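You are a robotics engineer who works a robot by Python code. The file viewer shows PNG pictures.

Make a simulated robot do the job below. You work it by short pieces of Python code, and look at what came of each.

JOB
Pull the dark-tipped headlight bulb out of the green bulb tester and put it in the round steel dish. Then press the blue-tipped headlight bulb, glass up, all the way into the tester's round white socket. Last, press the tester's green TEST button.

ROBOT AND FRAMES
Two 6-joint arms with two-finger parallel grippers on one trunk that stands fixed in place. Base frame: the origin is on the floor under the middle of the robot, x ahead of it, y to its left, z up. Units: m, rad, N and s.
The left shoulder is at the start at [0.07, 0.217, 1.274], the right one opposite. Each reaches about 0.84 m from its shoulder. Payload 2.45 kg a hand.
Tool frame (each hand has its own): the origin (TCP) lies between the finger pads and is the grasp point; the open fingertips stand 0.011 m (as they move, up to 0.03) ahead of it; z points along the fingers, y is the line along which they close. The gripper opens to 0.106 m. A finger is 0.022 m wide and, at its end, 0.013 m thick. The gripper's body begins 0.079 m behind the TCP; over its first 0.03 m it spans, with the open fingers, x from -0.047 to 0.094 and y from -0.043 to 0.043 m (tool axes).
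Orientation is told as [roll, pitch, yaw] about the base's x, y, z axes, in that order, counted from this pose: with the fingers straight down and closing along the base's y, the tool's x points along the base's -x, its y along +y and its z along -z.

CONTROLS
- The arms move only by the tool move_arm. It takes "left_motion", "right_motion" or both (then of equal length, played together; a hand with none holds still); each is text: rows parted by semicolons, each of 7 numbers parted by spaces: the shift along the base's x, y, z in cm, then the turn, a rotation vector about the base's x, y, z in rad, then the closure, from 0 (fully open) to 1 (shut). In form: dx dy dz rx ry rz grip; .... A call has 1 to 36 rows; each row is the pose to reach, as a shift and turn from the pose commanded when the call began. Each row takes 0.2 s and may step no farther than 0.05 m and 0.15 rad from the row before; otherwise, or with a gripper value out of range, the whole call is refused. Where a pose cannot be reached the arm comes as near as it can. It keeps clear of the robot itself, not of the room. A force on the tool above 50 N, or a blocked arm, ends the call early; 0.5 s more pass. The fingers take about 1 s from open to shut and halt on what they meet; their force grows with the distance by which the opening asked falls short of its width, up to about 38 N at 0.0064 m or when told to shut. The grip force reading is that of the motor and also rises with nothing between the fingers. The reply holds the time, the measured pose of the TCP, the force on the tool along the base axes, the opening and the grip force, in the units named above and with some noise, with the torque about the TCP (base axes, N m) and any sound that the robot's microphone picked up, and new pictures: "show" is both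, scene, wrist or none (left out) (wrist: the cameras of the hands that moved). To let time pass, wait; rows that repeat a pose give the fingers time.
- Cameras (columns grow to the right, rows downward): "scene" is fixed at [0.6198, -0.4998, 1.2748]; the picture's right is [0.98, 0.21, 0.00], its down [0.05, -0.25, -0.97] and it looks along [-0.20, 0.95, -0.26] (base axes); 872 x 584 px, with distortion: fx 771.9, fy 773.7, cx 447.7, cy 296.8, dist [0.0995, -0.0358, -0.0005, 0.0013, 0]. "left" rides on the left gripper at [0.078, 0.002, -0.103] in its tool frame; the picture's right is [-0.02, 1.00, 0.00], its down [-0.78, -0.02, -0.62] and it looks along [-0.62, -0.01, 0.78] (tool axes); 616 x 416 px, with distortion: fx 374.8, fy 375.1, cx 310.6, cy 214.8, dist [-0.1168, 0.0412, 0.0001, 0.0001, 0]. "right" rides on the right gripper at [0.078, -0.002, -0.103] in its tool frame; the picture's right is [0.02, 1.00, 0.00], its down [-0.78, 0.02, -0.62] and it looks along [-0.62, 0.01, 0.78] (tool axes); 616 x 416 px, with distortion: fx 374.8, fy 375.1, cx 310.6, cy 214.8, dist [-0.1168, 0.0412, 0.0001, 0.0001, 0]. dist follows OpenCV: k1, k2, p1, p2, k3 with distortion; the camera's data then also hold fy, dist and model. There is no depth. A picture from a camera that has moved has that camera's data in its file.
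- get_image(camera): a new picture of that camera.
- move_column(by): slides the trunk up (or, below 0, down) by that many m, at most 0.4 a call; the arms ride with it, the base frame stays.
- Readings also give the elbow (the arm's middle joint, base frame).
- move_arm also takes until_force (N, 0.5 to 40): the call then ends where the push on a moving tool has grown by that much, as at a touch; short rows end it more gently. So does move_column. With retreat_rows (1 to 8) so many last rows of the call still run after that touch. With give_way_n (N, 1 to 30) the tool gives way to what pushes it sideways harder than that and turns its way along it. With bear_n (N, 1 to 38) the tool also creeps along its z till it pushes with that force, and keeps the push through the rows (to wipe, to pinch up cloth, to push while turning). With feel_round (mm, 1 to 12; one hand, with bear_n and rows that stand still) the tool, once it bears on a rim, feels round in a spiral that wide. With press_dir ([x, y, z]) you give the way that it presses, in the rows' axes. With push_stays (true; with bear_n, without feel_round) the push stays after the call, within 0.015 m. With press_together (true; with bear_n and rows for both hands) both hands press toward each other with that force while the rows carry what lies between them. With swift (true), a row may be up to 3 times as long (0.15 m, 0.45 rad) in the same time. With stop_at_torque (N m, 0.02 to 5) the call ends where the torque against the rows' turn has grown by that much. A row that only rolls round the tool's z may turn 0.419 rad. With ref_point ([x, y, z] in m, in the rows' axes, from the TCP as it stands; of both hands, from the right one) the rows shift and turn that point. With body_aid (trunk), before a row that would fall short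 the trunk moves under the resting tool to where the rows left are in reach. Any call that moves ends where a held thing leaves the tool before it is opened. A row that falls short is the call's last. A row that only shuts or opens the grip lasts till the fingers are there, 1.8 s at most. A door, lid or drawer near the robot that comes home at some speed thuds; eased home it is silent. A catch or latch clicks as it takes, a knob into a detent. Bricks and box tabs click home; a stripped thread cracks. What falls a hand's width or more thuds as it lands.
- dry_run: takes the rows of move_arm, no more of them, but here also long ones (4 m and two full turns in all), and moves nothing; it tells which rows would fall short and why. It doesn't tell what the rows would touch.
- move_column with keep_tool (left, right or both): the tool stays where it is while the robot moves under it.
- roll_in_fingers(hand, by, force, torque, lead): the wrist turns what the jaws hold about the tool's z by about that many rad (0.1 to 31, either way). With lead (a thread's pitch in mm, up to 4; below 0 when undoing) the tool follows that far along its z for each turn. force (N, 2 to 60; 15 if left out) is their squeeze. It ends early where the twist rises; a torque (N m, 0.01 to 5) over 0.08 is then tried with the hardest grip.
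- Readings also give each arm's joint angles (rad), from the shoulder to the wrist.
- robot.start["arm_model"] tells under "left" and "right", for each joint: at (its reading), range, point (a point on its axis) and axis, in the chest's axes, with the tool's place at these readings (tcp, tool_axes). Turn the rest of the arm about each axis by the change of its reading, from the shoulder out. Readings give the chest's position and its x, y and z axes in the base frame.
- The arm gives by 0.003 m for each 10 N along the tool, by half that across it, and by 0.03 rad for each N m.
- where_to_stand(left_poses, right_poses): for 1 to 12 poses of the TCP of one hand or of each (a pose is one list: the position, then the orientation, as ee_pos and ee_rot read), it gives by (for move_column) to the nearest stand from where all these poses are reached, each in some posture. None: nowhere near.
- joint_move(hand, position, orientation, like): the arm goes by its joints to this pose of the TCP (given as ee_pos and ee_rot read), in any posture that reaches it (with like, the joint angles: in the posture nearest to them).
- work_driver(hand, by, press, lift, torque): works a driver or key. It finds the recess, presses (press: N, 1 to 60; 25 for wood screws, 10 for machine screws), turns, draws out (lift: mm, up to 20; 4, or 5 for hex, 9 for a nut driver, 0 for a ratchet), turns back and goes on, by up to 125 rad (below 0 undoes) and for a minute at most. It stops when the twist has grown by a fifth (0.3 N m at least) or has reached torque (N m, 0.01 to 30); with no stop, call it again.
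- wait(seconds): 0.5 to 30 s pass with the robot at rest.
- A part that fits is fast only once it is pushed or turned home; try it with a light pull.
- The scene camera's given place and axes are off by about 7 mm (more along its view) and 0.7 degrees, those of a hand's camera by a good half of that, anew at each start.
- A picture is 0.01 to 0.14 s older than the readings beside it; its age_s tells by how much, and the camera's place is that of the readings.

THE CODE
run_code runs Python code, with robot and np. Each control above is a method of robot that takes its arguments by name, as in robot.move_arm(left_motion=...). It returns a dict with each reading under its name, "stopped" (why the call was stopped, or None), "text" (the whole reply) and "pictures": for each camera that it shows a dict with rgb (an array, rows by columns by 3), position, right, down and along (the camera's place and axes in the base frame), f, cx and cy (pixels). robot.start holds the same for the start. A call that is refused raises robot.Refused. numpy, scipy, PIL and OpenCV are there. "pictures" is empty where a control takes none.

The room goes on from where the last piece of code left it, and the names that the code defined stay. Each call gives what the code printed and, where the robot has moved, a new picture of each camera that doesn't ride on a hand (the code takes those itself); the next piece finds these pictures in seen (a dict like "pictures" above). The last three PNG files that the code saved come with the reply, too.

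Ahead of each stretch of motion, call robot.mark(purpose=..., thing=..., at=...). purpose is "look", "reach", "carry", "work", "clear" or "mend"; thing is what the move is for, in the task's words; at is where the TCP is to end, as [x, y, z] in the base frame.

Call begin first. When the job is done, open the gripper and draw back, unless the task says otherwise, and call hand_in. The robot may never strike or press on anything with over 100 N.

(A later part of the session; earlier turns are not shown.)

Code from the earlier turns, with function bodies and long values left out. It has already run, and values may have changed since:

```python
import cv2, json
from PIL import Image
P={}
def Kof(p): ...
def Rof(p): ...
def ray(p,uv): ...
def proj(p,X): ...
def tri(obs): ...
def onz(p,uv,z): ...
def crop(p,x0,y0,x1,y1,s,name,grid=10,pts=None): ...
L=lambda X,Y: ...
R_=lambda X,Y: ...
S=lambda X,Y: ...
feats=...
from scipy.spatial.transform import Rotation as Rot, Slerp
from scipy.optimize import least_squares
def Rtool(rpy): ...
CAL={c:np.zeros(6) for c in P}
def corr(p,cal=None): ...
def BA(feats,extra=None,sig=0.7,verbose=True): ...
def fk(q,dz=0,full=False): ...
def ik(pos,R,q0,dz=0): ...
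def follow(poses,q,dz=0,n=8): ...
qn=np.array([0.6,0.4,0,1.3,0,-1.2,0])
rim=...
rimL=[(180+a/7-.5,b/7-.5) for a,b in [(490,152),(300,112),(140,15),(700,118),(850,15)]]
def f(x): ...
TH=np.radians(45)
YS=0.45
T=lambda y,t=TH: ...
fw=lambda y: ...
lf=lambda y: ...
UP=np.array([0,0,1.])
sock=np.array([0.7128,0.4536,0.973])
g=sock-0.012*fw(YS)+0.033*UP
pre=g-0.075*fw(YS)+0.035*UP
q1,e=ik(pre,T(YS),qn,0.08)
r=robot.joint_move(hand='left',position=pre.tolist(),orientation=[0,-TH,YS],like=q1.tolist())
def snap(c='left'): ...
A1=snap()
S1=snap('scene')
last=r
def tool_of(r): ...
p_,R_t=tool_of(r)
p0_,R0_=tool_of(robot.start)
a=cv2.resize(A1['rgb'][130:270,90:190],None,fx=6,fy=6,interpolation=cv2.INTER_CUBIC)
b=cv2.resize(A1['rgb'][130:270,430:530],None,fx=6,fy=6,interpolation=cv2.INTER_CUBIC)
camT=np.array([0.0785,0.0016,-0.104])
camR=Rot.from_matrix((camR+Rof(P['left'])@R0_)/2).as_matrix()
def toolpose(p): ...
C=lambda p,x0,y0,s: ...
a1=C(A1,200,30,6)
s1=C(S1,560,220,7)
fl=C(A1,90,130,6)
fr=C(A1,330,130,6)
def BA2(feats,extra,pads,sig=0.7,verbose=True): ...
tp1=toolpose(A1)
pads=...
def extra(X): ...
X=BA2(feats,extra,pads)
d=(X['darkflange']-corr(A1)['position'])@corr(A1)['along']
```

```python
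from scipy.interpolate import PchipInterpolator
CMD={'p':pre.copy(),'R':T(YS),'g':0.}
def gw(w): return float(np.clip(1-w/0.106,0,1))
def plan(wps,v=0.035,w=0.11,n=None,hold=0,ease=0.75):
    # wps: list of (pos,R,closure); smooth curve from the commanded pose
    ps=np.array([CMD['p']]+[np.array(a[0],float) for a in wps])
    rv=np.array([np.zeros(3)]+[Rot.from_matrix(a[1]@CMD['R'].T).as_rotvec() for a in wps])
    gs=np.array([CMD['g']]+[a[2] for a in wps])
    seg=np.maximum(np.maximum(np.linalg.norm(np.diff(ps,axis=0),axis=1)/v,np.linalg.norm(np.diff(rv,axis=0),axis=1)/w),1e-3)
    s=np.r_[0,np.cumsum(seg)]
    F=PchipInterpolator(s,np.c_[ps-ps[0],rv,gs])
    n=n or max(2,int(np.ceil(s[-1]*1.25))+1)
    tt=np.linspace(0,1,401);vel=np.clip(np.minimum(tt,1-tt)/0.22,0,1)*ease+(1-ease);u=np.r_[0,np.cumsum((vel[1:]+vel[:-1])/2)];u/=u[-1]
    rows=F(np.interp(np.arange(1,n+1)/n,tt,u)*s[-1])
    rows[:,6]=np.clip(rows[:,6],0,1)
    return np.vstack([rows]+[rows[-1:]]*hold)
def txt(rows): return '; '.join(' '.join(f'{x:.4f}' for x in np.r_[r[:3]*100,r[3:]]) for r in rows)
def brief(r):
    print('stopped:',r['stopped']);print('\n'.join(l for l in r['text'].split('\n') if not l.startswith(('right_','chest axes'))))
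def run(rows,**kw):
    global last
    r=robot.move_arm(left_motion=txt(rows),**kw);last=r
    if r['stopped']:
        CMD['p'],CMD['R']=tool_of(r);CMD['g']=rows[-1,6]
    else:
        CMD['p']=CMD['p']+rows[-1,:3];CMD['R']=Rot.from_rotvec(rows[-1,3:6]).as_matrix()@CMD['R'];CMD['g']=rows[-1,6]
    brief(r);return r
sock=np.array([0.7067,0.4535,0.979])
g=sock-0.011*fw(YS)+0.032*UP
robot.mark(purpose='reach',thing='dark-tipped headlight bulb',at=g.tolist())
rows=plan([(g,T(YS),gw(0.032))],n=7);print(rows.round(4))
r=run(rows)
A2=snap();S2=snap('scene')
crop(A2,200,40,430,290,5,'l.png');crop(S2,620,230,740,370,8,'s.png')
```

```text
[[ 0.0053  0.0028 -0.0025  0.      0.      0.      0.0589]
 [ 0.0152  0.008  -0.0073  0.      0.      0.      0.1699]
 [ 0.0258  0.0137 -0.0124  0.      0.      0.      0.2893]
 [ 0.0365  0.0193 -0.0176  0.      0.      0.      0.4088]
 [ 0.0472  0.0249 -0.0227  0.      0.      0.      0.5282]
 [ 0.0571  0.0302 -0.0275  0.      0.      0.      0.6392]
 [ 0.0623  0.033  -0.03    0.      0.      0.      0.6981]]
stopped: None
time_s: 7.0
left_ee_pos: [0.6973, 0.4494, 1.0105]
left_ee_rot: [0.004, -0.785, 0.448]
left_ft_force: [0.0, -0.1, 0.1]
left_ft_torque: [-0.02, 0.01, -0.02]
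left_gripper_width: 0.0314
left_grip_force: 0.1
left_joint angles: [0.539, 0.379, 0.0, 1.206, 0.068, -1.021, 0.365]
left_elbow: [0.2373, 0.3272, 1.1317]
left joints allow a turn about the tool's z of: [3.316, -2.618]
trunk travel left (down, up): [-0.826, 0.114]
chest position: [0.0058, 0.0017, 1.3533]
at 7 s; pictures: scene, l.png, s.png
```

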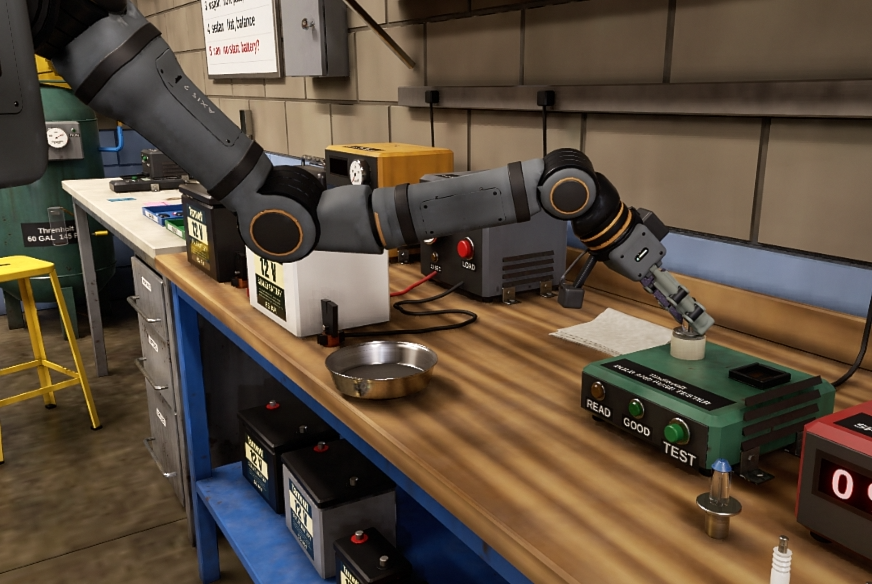

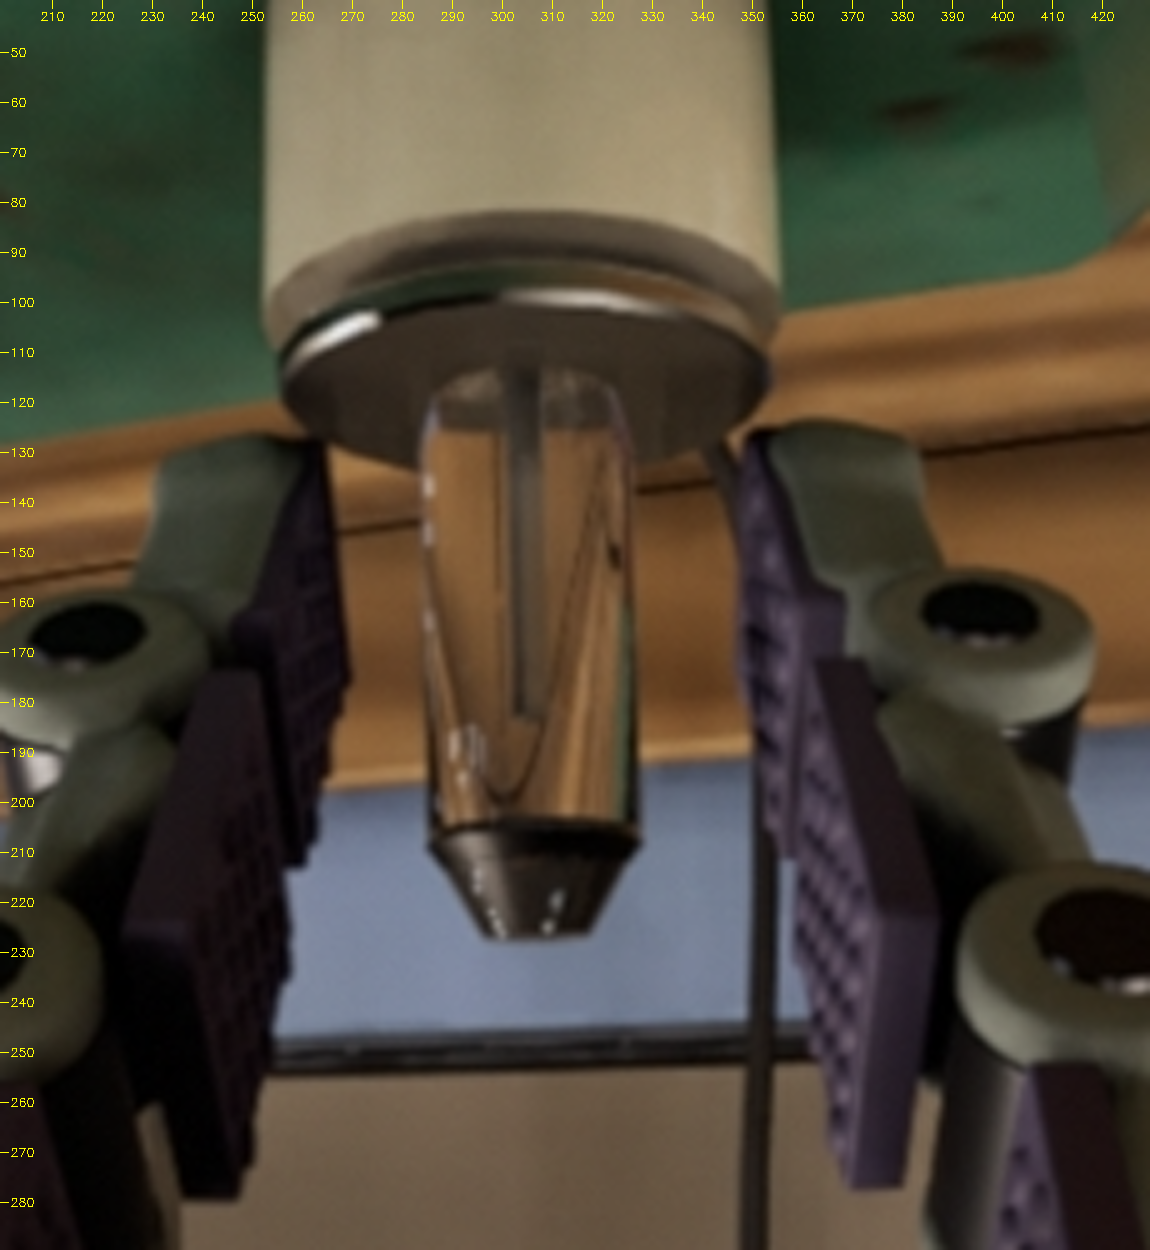

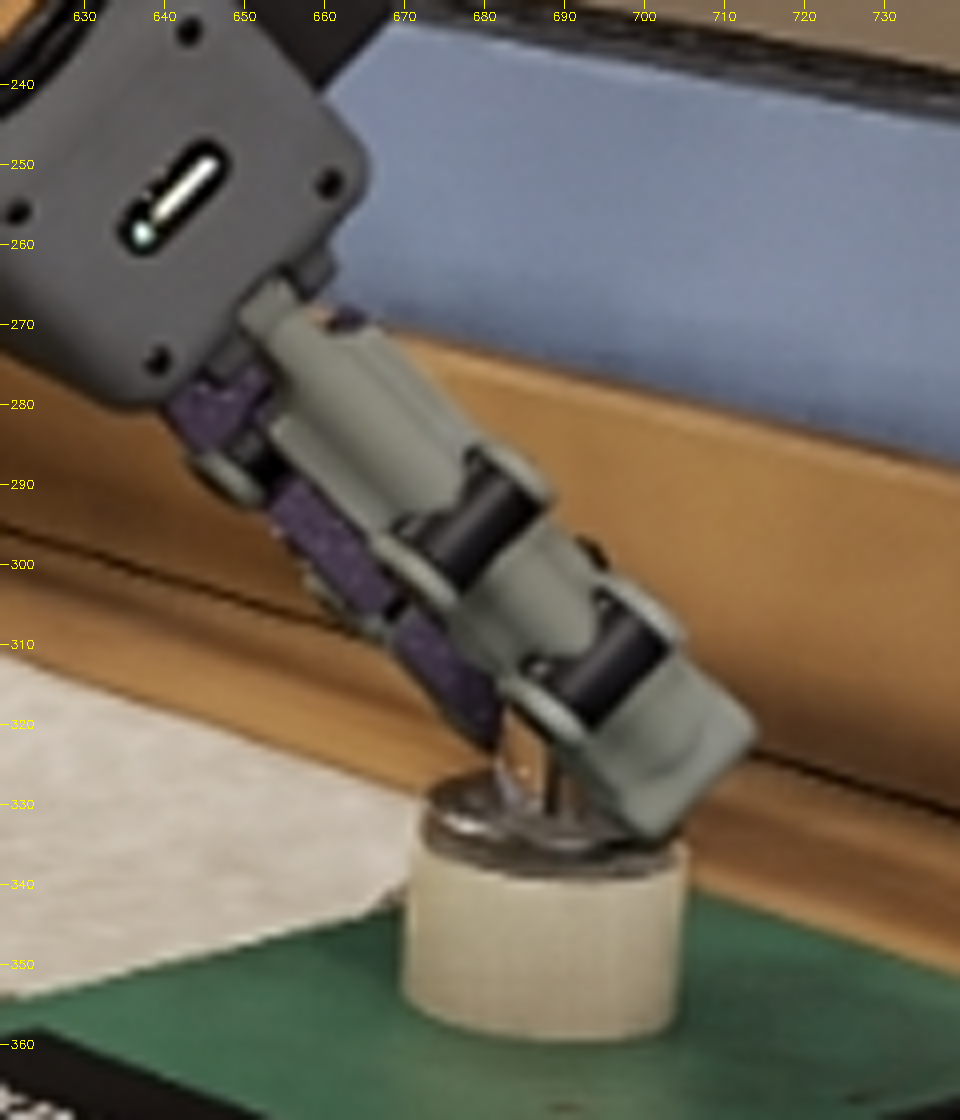

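```python
rows=plan([(CMD['p']-0.0007*lf(YS),T(YS),gw(0.012))],n=3,hold=1)
r=run(rows)
A3=snap();S3=snap('scene')
crop(A3,200,40,430,290,5,'l.png')
GR={'p':CMD['p'].copy(),'meas':tool_of(r)}
```

```text
stopped: None
time_s: 8.6
left_ee_pos: [0.6981, 0.4479, 1.0112]
left_ee_rot: [-0.001, -0.786, 0.451]
left_ft_force: [0.0, 0.2, 0.3]
left_ft_torque: [-0.01, 0.02, 0.01]
left_gripper_width: 0.0161
left_grip_force: 14.7
left_joint angles: [0.538, 0.379, 0.0, 1.206, 0.068, -1.018, 0.367]
left_elbow: [0.2373, 0.3272, 1.1317]
left joints allow a turn about the tool's z of: [3.316, -2.618]
trunk travel left (down, up): [-0.826, 0.114]
chest position: [0.0057, 0.0018, 1.3533]
at 9 s; pictures: scene, l.png
```

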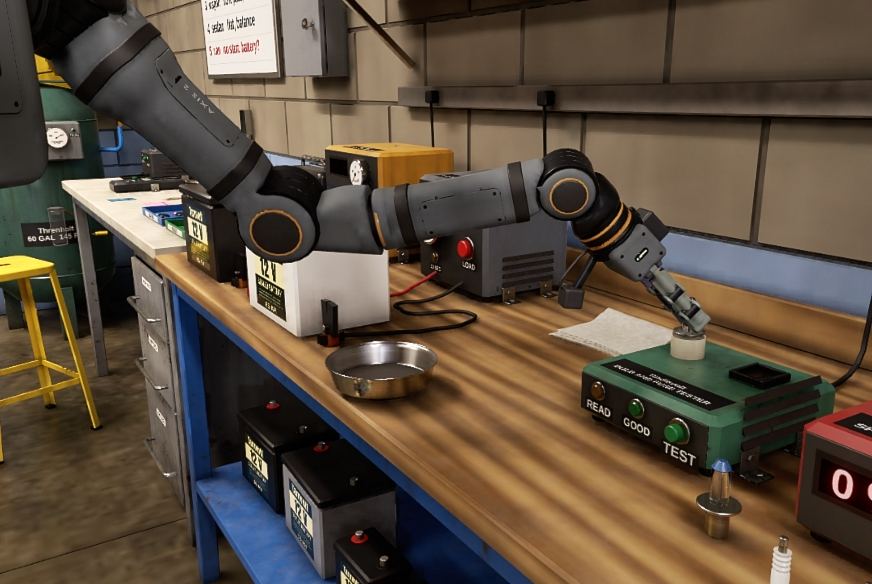

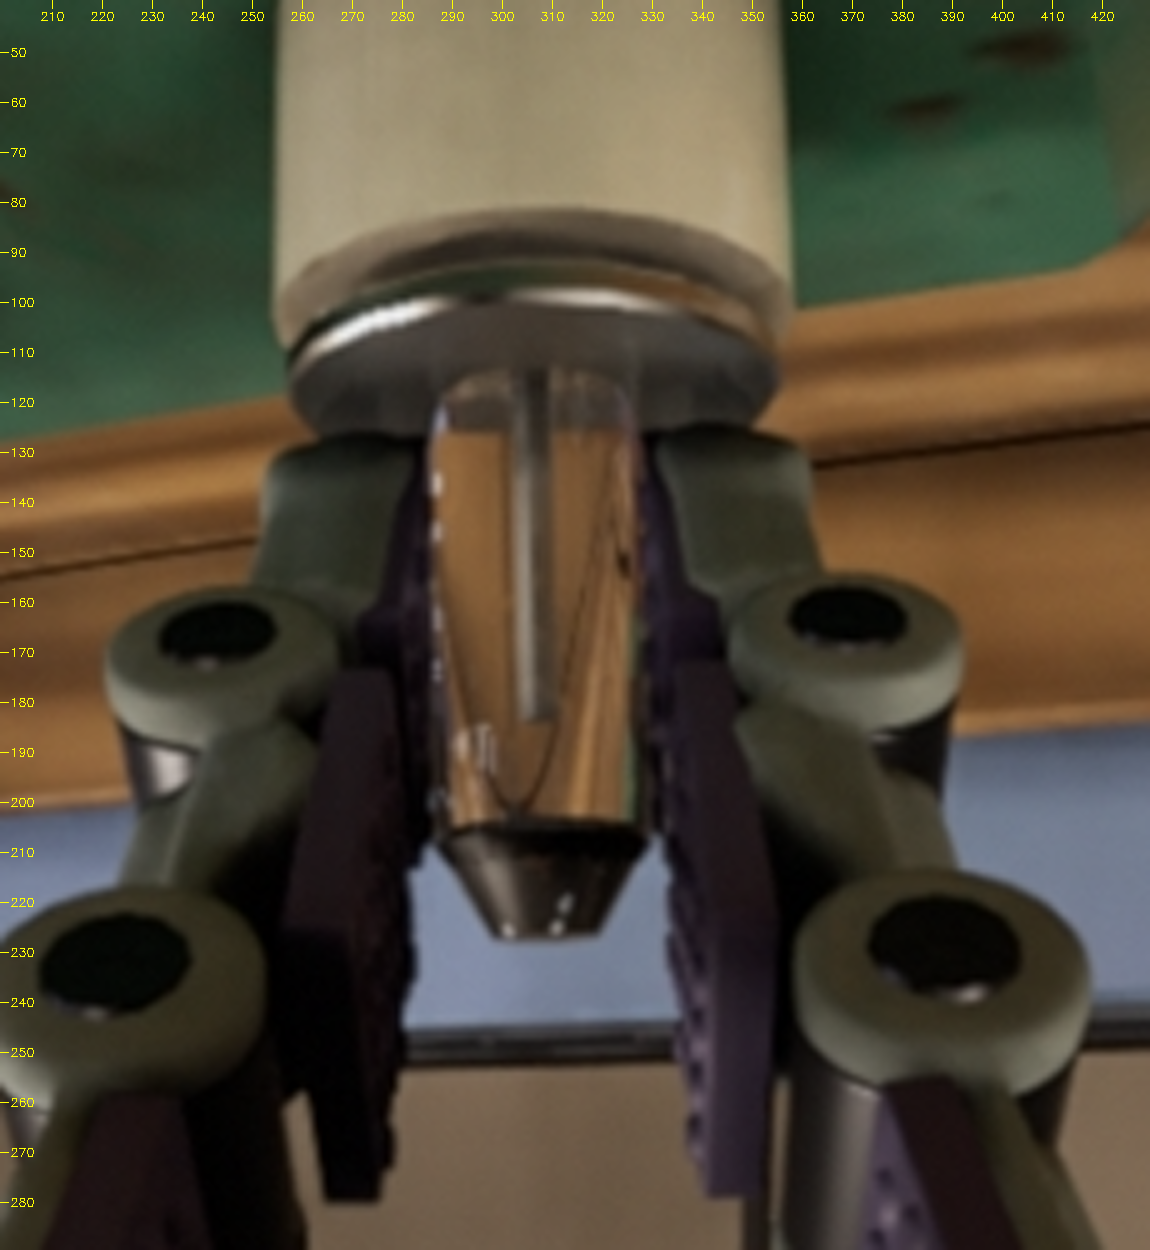

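```python
robot.mark(purpose='work',thing='dark-tipped headlight bulb',at=(CMD['p']+0.045*UP).tolist())
rows=np.array([[0,0,z,0,0,0,CMD['g']] for z in [0.002,0.005,0.008,0.012]])
r=run(rows)
A4=snap();S4=snap('scene')
crop(A4,200,0,430,250,5,'l.png')
```

```text
stopped: None
time_s: 9.9
left_ee_pos: [0.6972, 0.4479, 1.0231]
left_ee_rot: [-0.003, -0.787, 0.451]
left_ft_force: [-1.1, -0.2, 0.0]
left_ft_torque: [-0.03, 0.04, -0.01]
left_gripper_width: 0.0161
left_grip_force: 14.8
left_joint angles: [0.543, 0.387, 0.0, 1.236, 0.077, -1.051, 0.365]
left_elbow: [0.2385, 0.328, 1.1336]
left joints allow a turn about the tool's z of: [3.316, -2.618]
trunk travel left (down, up): [-0.826, 0.114]
chest position: [0.0057, 0.0018, 1.3533]
at 10 s; pictures: scene, l.png
```

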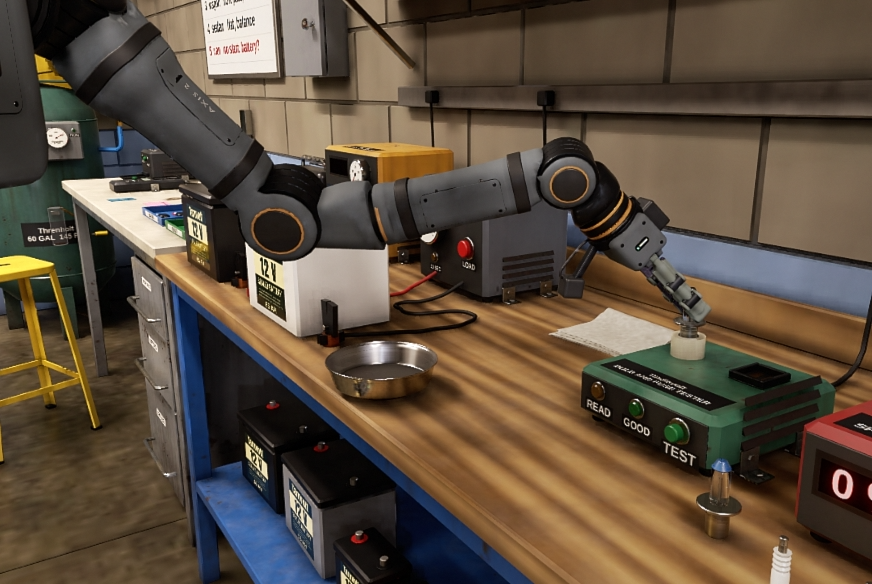

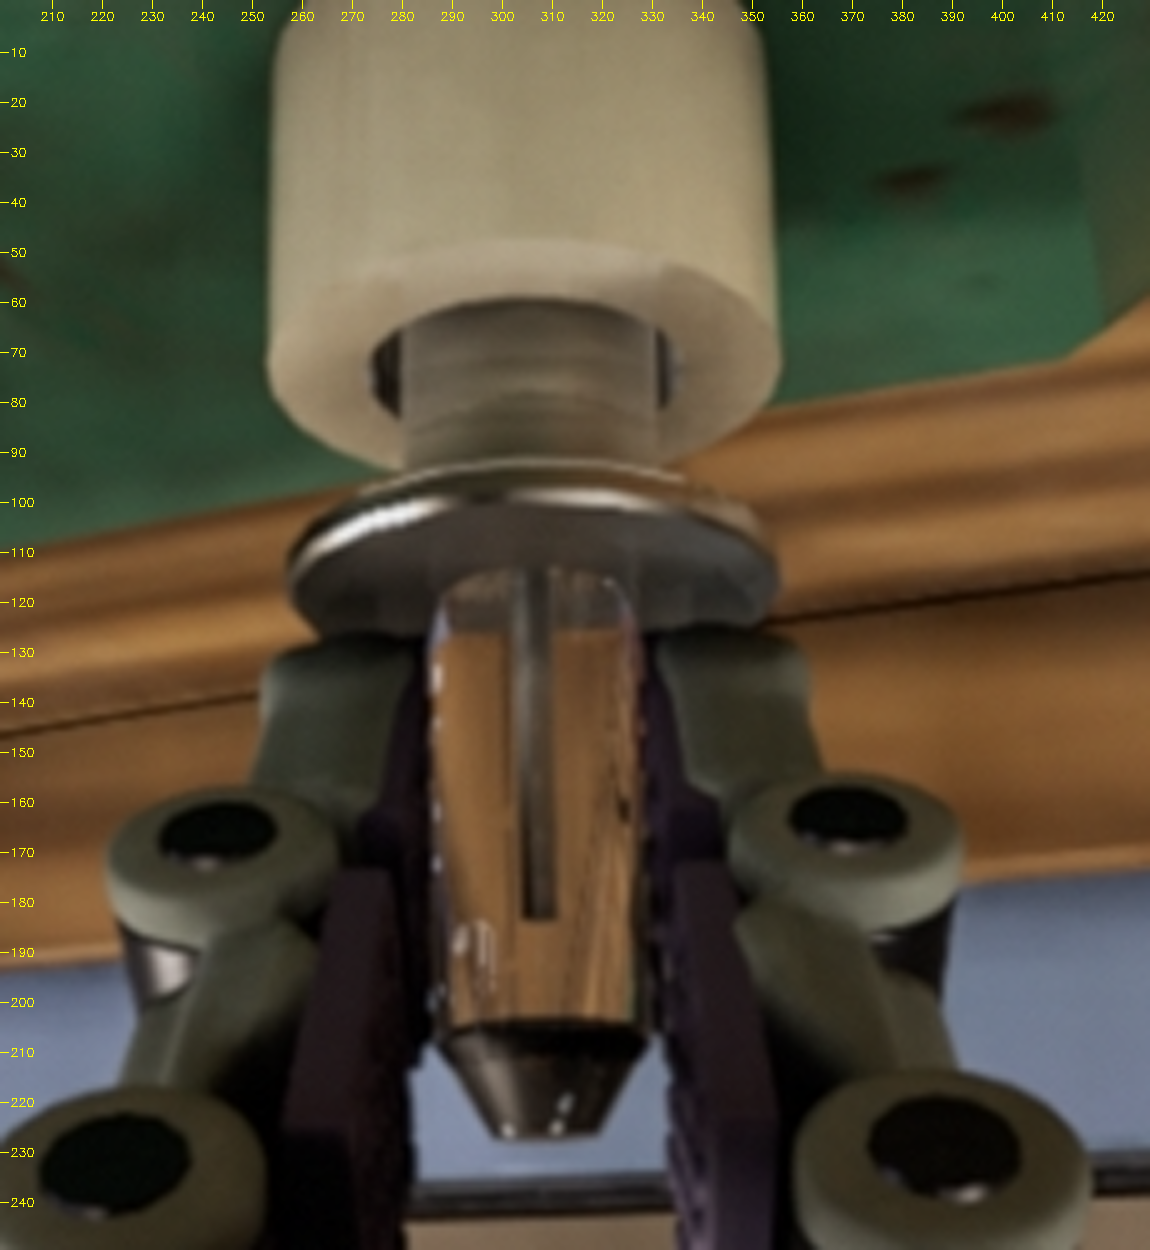

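```python
sc=corr(P['scene']);lc=corr(P['left'])
def f(x):
    pts=[onz(sc,uv,x[2]) for uv in rim]+[onz(lc,uv,x[2]) for uv in rimL]
    return [np.linalg.norm(p[:2]-x[:2])-x[3] for p in pts]
s=least_squares(f,[.32,.45,.905,.07]);print('dish',s.x,s.fun.round(4));dish=s.x
o,d=ray(sc,(570+589/4-.5,280+1036/4-.5));bf=X['blueflange'];print('blue base front bottom',o+d*(np.linalg.norm((bf-o)[:2])-0.0097)/np.linalg.norm(d[:2]))
YD=1.35
over=np.array([dish[0]+0.008,dish[1],1.0])-0.011*fw(YD)
p0=CMD['p']
wps=[(p0+0.02*UP,T(YS),CMD['g']),(p0+0.036*UP-0.012*fw(YS),T(YS),CMD['g']),(np.array([0.52,0.44,1.052]),T(0.9),CMD['g']),(over,T(YD),CMD['g'])]
rows=plan(wps,v=0.038);print(rows.round(3))
def sim(rows,dz=0.08):
    q=np.array(last['left_joint angles'])
    for rw in rows:
        q,e=ik(CMD['p']+rw[:3],Rot.from_rotvec(rw[3:6]).as_matrix()@CMD['R'],q,dz)
        pts=fk(q,dz,True)[2];print(q.round(2),round(e,4),'elb',pts[3].round(2),'wr',pts[5].round(2),'tcp',(CMD['p']+rw[:3]).round(3))
sim(rows)
print(robot.dry_run(left_motion=txt(rows))['text'])
```

```text
dish [0.3191 0.4358 0.9219 0.0754] [-0.0009 -0.0012  0.0021  0.0023  0.0003 -0.0003  0.0014 -0.0019 -0.0007 -0.0003  0.0002 -0.0001 -0.0007]
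blue base front bottom [0.7149 0.1582 0.8805]
[[ 0.     0.     0.012  0.     0.     0.     0.887]
 [-0.005 -0.003  0.031  0.     0.     0.     0.887]
 [-0.024 -0.006  0.036 -0.     0.     0.01   0.887]
 [-0.053 -0.007  0.035 -0.     0.     0.072  0.887]
 [-0.087 -0.007  0.034 -0.     0.     0.173  0.887]
 [-0.123 -0.007  0.032 -0.     0.     0.29   0.887]
 [-0.159 -0.008  0.03  -0.     0.     0.4    0.887]
 [-0.191 -0.009  0.028 -0.     0.     0.485  0.887]
 [-0.223 -0.01   0.023 -0.     0.     0.563  0.887]
 [-0.255 -0.012  0.016 -0.     0.     0.639  0.887]
 [-0.286 -0.014  0.008 -0.     0.     0.712  0.887]
 [-0.317 -0.017 -0.002 -0.     0.     0.782  0.887]
 [-0.343 -0.02  -0.012 -0.     0.     0.838  0.887]
 [-0.361 -0.022 -0.019 -0.     0.     0.877  0.887]
 [-0.372 -0.023 -0.023 -0.     0.     0.9    0.887]]
[ 0.57  0.39  0.    1.22  0.08 -1.07  0.35] 0.0 elb [0.24 0.33 1.14] wr [0.56 0.38 1.19] tcp [0.697 0.448 1.035]
[ 0.56  0.4   0.    1.29  0.09 -1.13  0.36] 0.0 elb [0.24 0.33 1.14] wr [0.55 0.38 1.21] tcp [0.693 0.445 1.054]
[ 0.5   0.43  0.    1.41  0.1  -1.18  0.39] 0.0 elb [0.22 0.34 1.13] wr [0.54 0.37 1.21] tcp [0.673 0.442 1.059]
[ 0.4   0.45  0.    1.54  0.08 -1.25  0.5 ] 0.0 elb [0.2  0.35 1.12] wr [0.51 0.36 1.21] tcp [0.644 0.442 1.058]
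[ 0.31  0.48  0.    1.67  0.02 -1.33  0.63] 0.0 elb [0.18 0.35 1.11] wr [0.49 0.35 1.21] tcp [0.61  0.441 1.057]
[ 0.22  0.49  0.    1.79 -0.04 -1.43  0.77] 0.0 elb [0.16 0.36 1.1 ] wr [0.46 0.34 1.21] tcp [0.574 0.441 1.055]
[ 0.13  0.51  0.    1.9  -0.09 -1.52  0.9 ] 0.0 elb [0.13 0.36 1.1 ] wr [0.44 0.33 1.21] tcp [0.539 0.44  1.053]
[ 0.05  0.54  0.    1.99 -0.12 -1.59  1.  ] 0.0 elb [0.11 0.37 1.1 ] wr [0.41 0.32 1.2 ] tcp [0.506 0.44  1.051]
[-0.03  0.56  0.    2.07 -0.14 -1.65  1.11] 0.0 elb [0.09 0.38 1.1 ] wr [0.39 0.31 1.2 ] tcp [0.474 0.438 1.046]
[-0.12  0.59  0.    2.14 -0.15 -1.71  1.21] 0.0 elb [0.07 0.38 1.1 ] wr [0.37 0.3  1.19] tcp [0.442 0.436 1.039]
[-0.21  0.61  0.    2.2  -0.17 -1.75  1.31] 0.0 elb [0.05 0.39 1.11] wr [0.35 0.29 1.18] tcp [0.411 0.434 1.031]
[-0.29  0.62  0.    2.25 -0.19 -1.79  1.41] 0.0 elb [0.03 0.39 1.11] wr [0.33 0.29 1.17] tcp [0.38  0.431 1.021]
[-0.37  0.62  0.    2.28 -0.21 -1.81  1.49] 0.0 elb [0.01 0.39 1.12] wr [0.31 0.28 1.16] tcp [0.354 0.428 1.011]
[-0.42  0.62  0.    2.3  -0.23 -1.82  1.55] 0.0 elb [-0.    0.39  1.12] wr [0.3  0.28 1.16] tcp [0.336 0.426 1.004]
[-0.46  0.62  0.    2.32 -0.24 -1.83  1.58] 0.0 elb [-0.01  0.39  1.12] wr [0.29 0.28 1.15] tcp [0.325 0.425 1.   ]
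every row is in reach
at 10 s; pictures: scene
```

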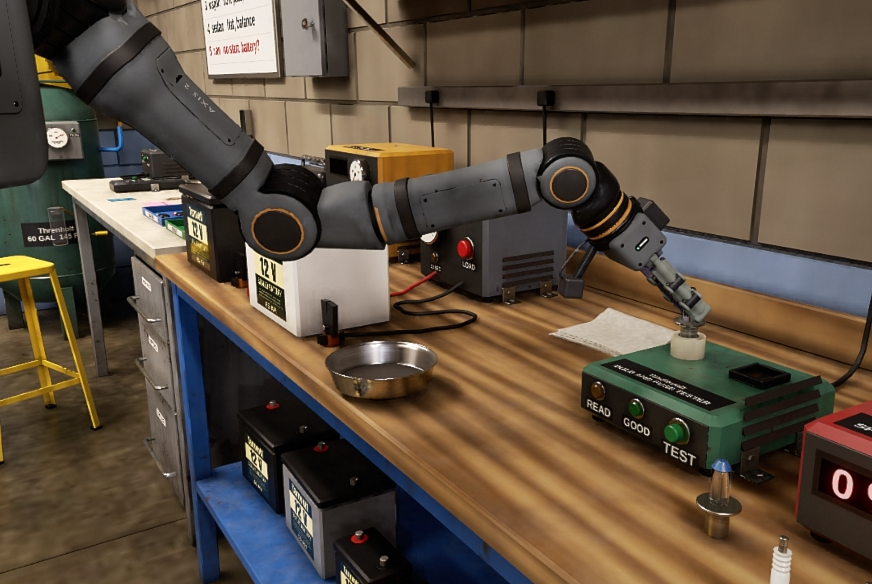

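```python
over=np.array([dish[0]+0.006,dish[1],0.968])-0.011*fw(YD)
G=CMD['g']
wps=[(p0+0.027*UP,T(YS),G),(p0+0.04*UP-0.02*fw(YS),T(YS),G),(np.array([0.52,0.44,1.052]),T(0.9),G),(np.array([0.36,0.428,1.012]),T(YD-0.04),G),(over,T(YD),G)]
rows=plan(wps,v=0.036);print(rows[:4].round(3),len(rows))
print(robot.dry_run(left_motion=txt(rows))['text'])
robot.mark(purpose='carry',thing='dark-tipped headlight bulb',at=(over-0.025*UP).tolist())
r=run(rows)
A5=snap();S5=snap('scene')
Image.fromarray(A5['rgb']).resize((1232,832),Image.LANCZOS).save('l.png');crop(S5,300,260,480,420,6,'s.png')
```

```text
[[ 0.     0.     0.012  0.     0.     0.     0.887]
 [-0.    -0.     0.027  0.     0.     0.     0.887]
 [-0.018 -0.009  0.04   0.     0.     0.     0.887]
 [-0.043 -0.009  0.04  -0.     0.     0.027  0.887]] 17
every row is in reach
stopped: None
time_s: 13.9
left_ee_pos: [0.3232, 0.4252, 0.969]
left_ee_rot: [0.0, -0.78, 1.348]
left_ft_force: [-0.4, 0.7, -1.3]
left_ft_torque: [0.0, 0.0, 0.02]
left_gripper_width: 0.0161
left_grip_force: 14.0
left_joint angles: [-0.489, 0.518, 0.0, 2.253, -0.333, -1.724, 1.555]
left_elbow: [-0.0255, 0.3637, 1.1124]
left joints allow a turn about the tool's z of: [4.538, -1.396]
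trunk travel left (down, up): [-0.826, 0.114]
chest position: [0.0029, 0.0023, 1.354]
at 14 s; pictures: scene, l.png, s.png
```

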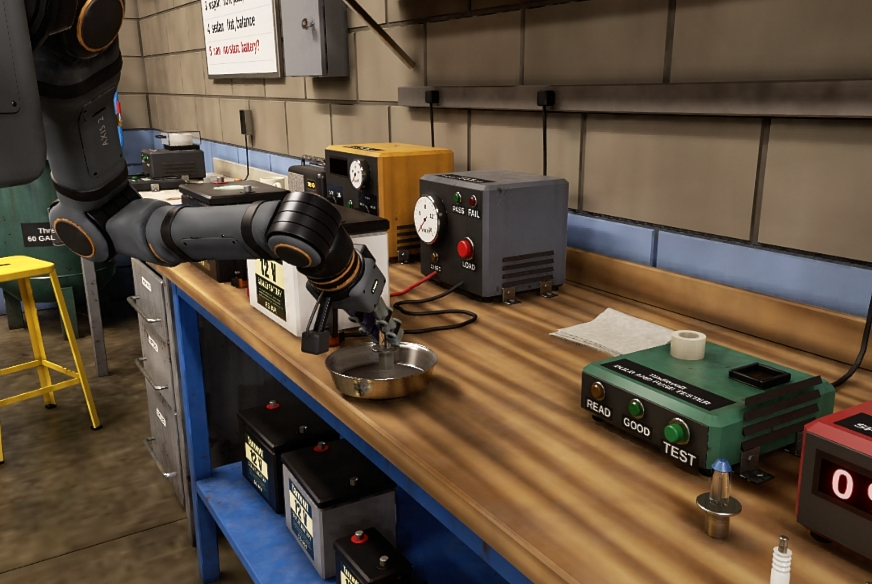

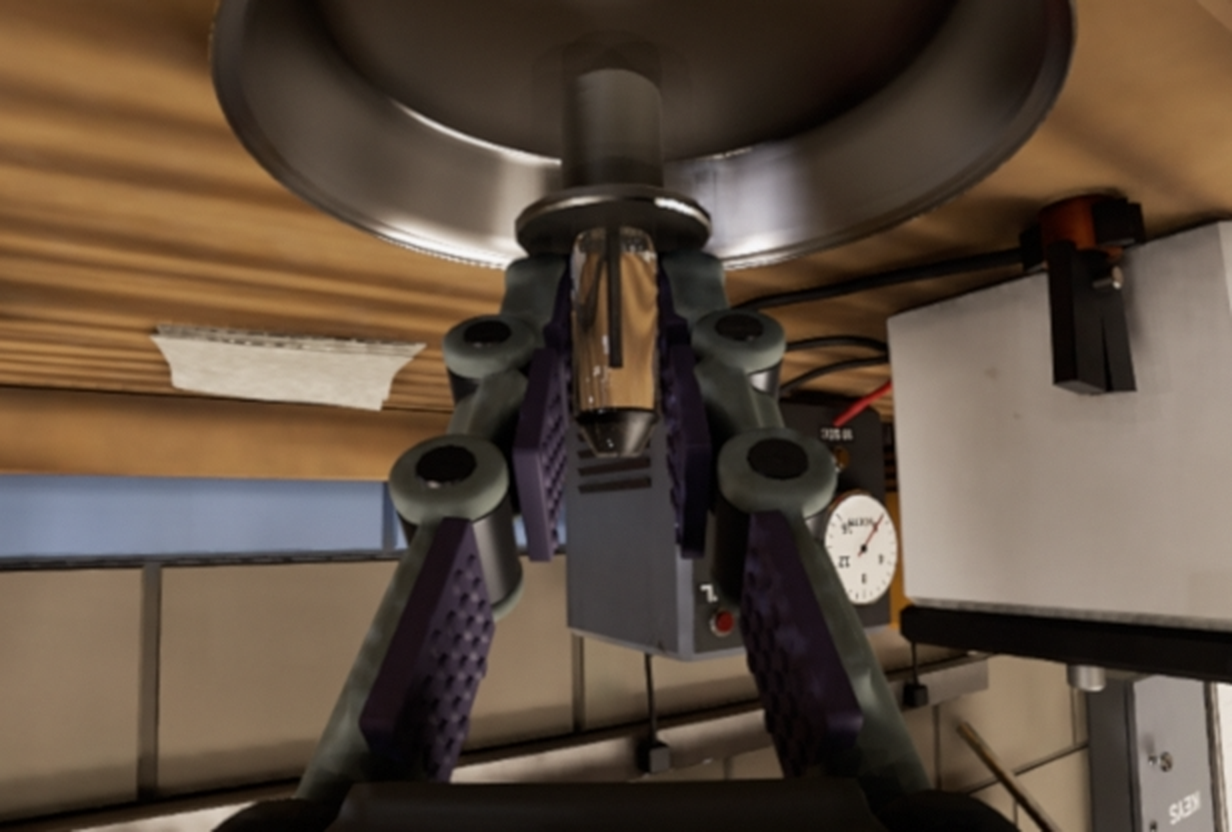

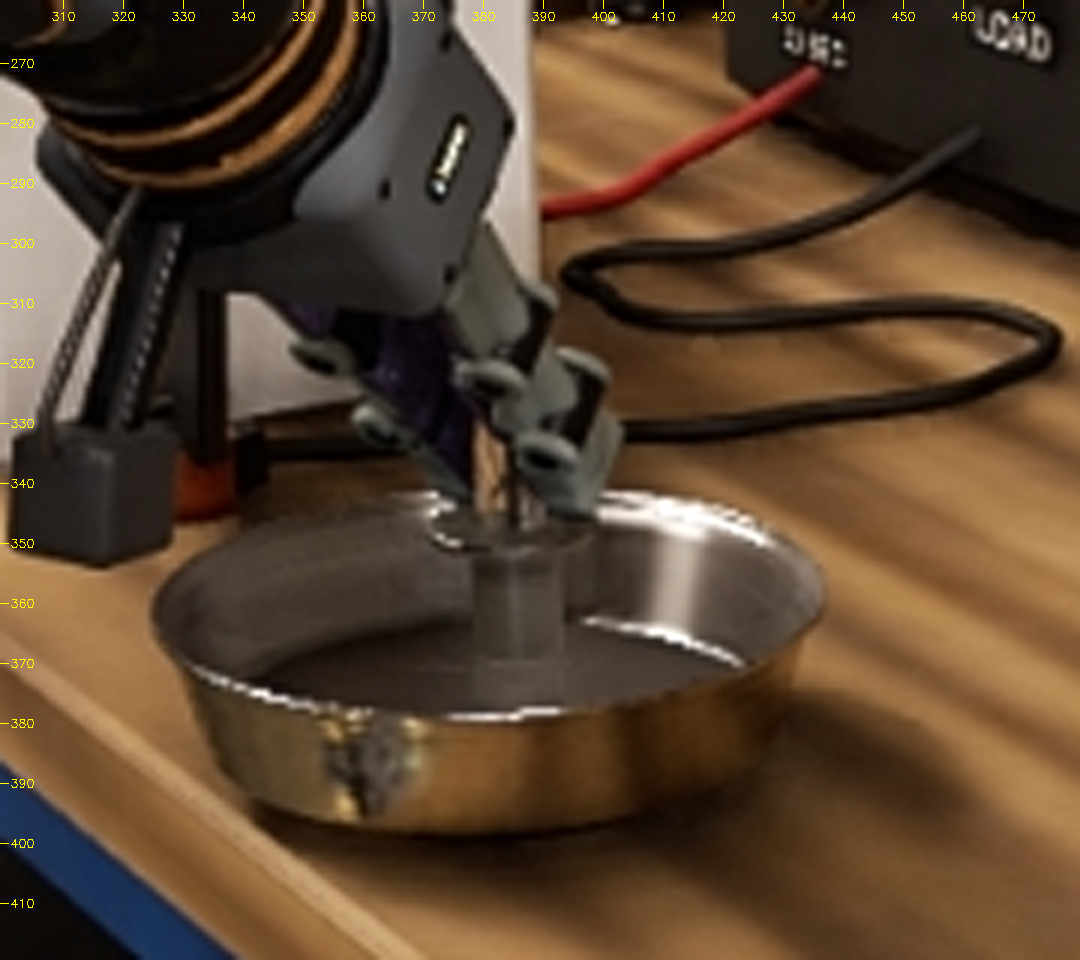

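```python
rows=np.array([[0,0,-z,0,0,0,G] for z in [0.005,0.01,0.014,0.017,0.020,0.022,0.024,0.026,0.028,0.030]])
r=run(rows,until_force=2.5)
A6=snap();S6=snap('scene')
Image.fromarray(A6['rgb']).resize((1232,832),Image.LANCZOS).save('l.png');crop(S6,300,260,480,420,6,'s.png')
```

```text
stopped: stopped in row 5 (left hand): the force on the tool changed by as much as was asked; the commanded pose now lies on the row's line, as far along as the tool got
time_s: 15.5
left_ee_pos: [0.3234, 0.4253, 0.9547]
left_ee_rot: [0.002, -0.78, 1.348]
left_ft_force: [-0.4, -0.3, 1.5]
left_ft_torque: [0.02, 0.02, -0.01]
left_gripper_width: 0.0161
left_grip_force: 14.5
left_joint angles: [-0.487, 0.466, 0.0, 2.215, -0.375, -1.677, 1.538]
left_elbow: [-0.0293, 0.3518, 1.1081]
left joints allow a turn about the tool's z of: [4.538, -1.396]
trunk travel left (down, up): [-0.827, 0.113]
chest position: [0.003, 0.0022, 1.354]
stopped in row 5 (left hand): the force on the tool changed by as much as was asked; the commanded pose now lies on the row's line, as far along as the tool got
at 15 s; pictures: scene, l.png, s.png
```

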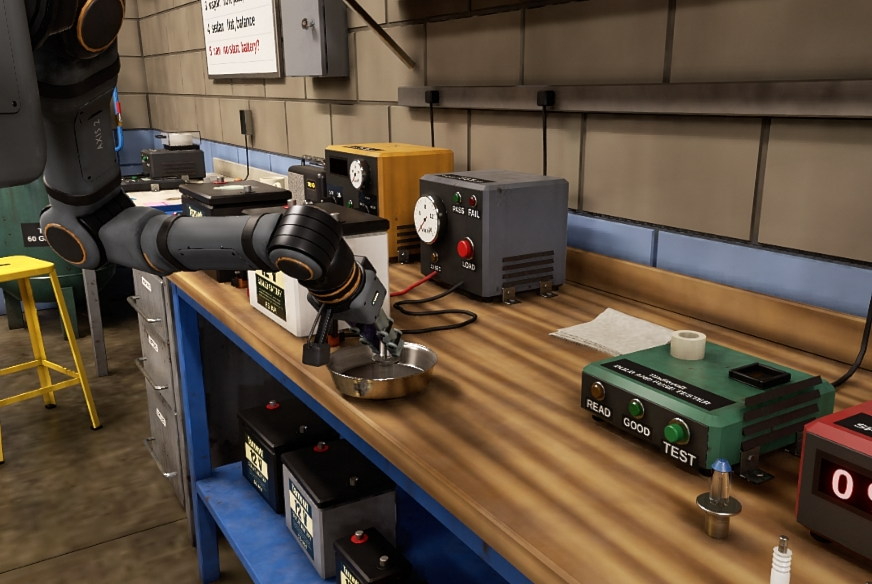

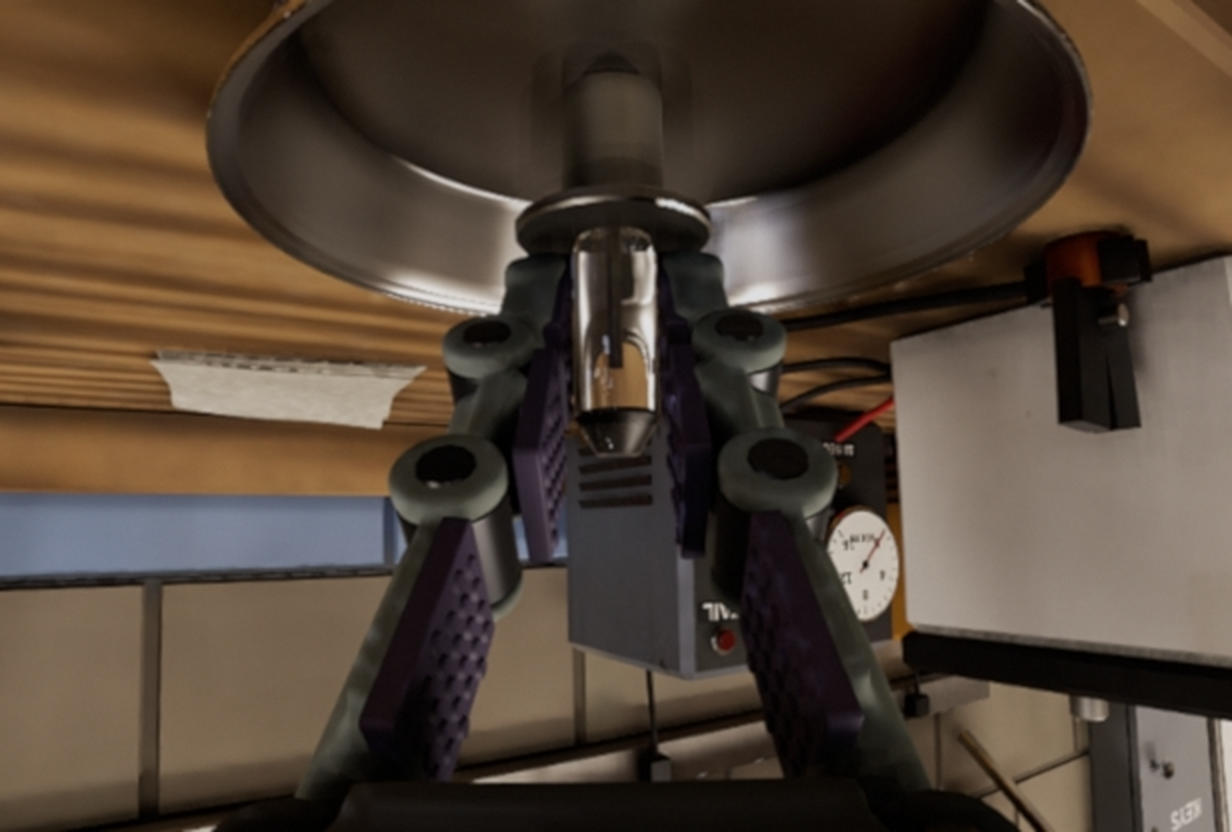

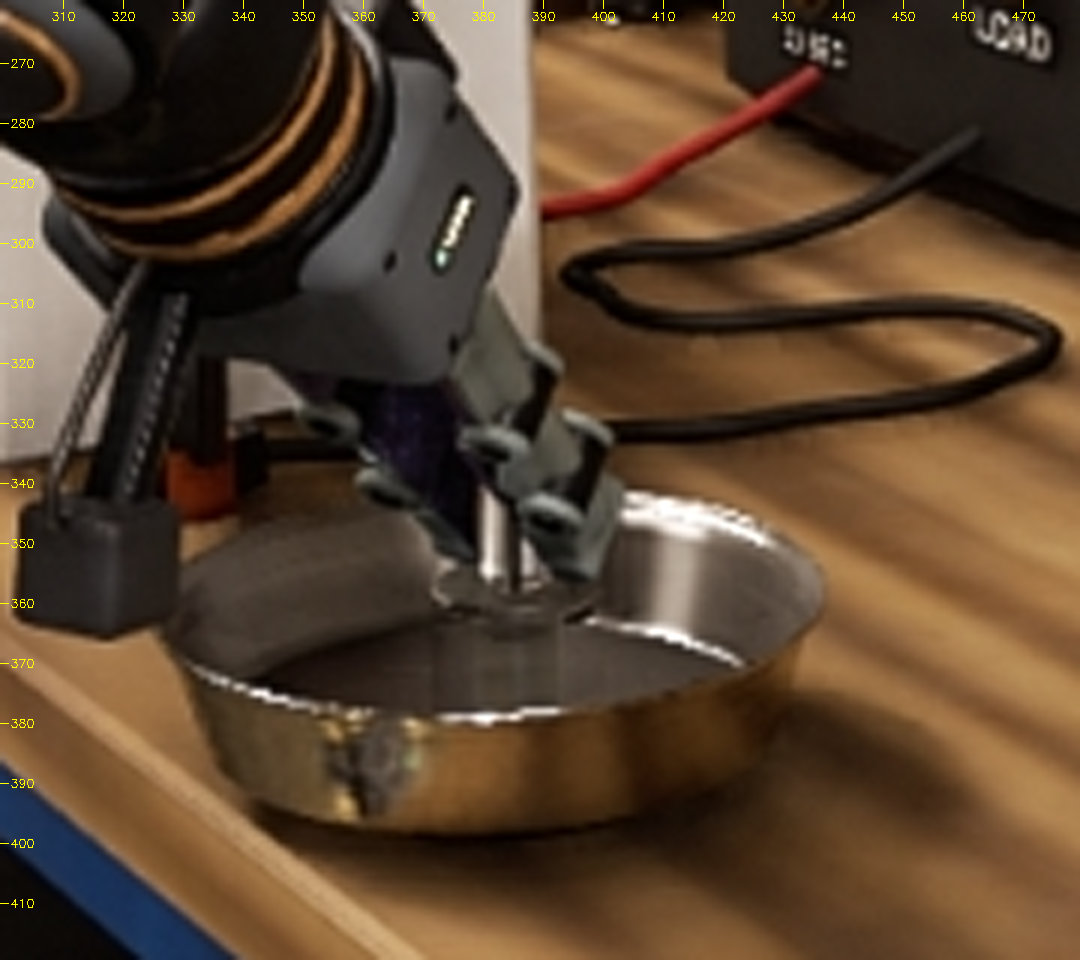

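```python
CMD['R']=T(YD)
YB=0.2
blue=np.array([0.7151,0.1679,0.910])
gb=blue-0.0105*fw(YB)+0.032*UP
preb=gb-0.06*fw(YB)+0.02*UP
GO=gw(0.04)
p0=CMD['p'].copy()
CMD['g']=GO
back=p0-0.038*fw(YD)+0.036*UP
wps=[(back,T(YD),GO),(np.array([0.40,0.345,1.005]),T(1.1),GO),(np.array([0.53,0.215,0.985]),T(0.55),GO),(preb,T(YB),GO)]
rows=plan(wps,v=0.038);CMD['g']=G
sim(rows);print(robot.dry_run(left_motion=txt(rows))['text'])
```

```text
[-0.48  0.43  0.    2.25 -0.41 -1.7   1.5 ] 0.0 elb [-0.03  0.34  1.1 ] wr [0.29 0.27 1.12] tcp [0.319 0.416 0.965]
[-0.48  0.35  0.    2.3  -0.48 -1.73  1.43] 0.0 elb [-0.03  0.32  1.09] wr [0.28 0.25 1.13] tcp [0.316 0.403 0.979]
[-0.46  0.21  0.    2.34 -0.6  -1.73  1.32] 0.0 elb [-0.03  0.28  1.08] wr [0.28 0.24 1.14] tcp [0.315 0.387 0.991]
[-0.41  0.07  0.    2.33 -0.69 -1.67  1.17] 0.0 elb [-0.02  0.24  1.07] wr [0.29 0.22 1.15] tcp [0.333 0.372 0.998]
[-0.32 -0.01  0.    2.28 -0.72 -1.59  1.03] 0.0 elb [0.   0.21 1.06] wr [0.31 0.22 1.16] tcp [0.37  0.359 1.003]
[-0.25 -0.08  0.    2.23 -0.74 -1.52  0.91] 0.0 elb [0.02 0.19 1.06] wr [0.33 0.21 1.16] tcp [0.403 0.343 1.005]
[-0.22 -0.17  0.    2.19 -0.77 -1.43  0.81] 0.0 elb [0.04 0.17 1.06] wr [0.34 0.19 1.16] tcp [0.427 0.322 1.004]
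[-0.19 -0.26  0.    2.15 -0.79 -1.34  0.71] 0.0 elb [0.04 0.14 1.07] wr [0.35 0.18 1.15] tcp [0.45  0.299 1.001]
[-0.17 -0.34  0.    2.1  -0.8  -1.25  0.62] 0.0 elb [0.05 0.12 1.07] wr [0.36 0.16 1.15] tcp [0.471 0.274 0.997]
[-0.14 -0.39  0.    2.04 -0.79 -1.19  0.54] 0.0 elb [0.06 0.1  1.08] wr [0.38 0.15 1.15] tcp [0.492 0.249 0.992]
[-0.09 -0.4   0.    1.98 -0.76 -1.14  0.47] 0.0003 elb [0.07 0.1  1.08] wr [0.39 0.14 1.14] tcp [0.515 0.227 0.988]
[-0.04 -0.39  0.    1.9  -0.71 -1.11  0.42] 0.0 elb [0.09 0.1  1.08] wr [0.41 0.13 1.14] tcp [0.541 0.208 0.983]
[ 0.04 -0.36  0.    1.81 -0.64 -1.09  0.37] 0.0 elb [0.11 0.11 1.08] wr [0.43 0.13 1.13] tcp [0.568 0.191 0.978]
[ 0.11 -0.33  0.    1.7  -0.58 -1.06  0.33] 0.0 elb [0.13 0.12 1.08] wr [0.45 0.12 1.13] tcp [0.595 0.176 0.973]
[ 0.18 -0.3   0.    1.61 -0.52 -1.03  0.3 ] 0.0 elb [0.15 0.13 1.08] wr [0.47 0.12 1.12] tcp [0.618 0.166 0.968]
[ 0.23 -0.28  0.    1.54 -0.48 -1.01  0.28] 0.0 elb [0.16 0.13 1.08] wr [0.49 0.12 1.12] tcp [0.635 0.158 0.964]
[ 0.26 -0.27  0.    1.49 -0.45 -0.99  0.26] 0.0 elb [0.17 0.14 1.08] wr [0.5  0.12 1.12] tcp [0.646 0.154 0.962]
left hand would fall short: row 7, 8, 9, 10, 11, 12, 13, 14, 15, 16, 17 (row 7: the arm would meet the robot's body; short by 0.004 m and 0.017 rad; the last pose is in reach with the trunk moved by -0.4 m; with body_aid the robot looks for a place from which the rows are in reach)
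at 15 s; pictures: scene
```

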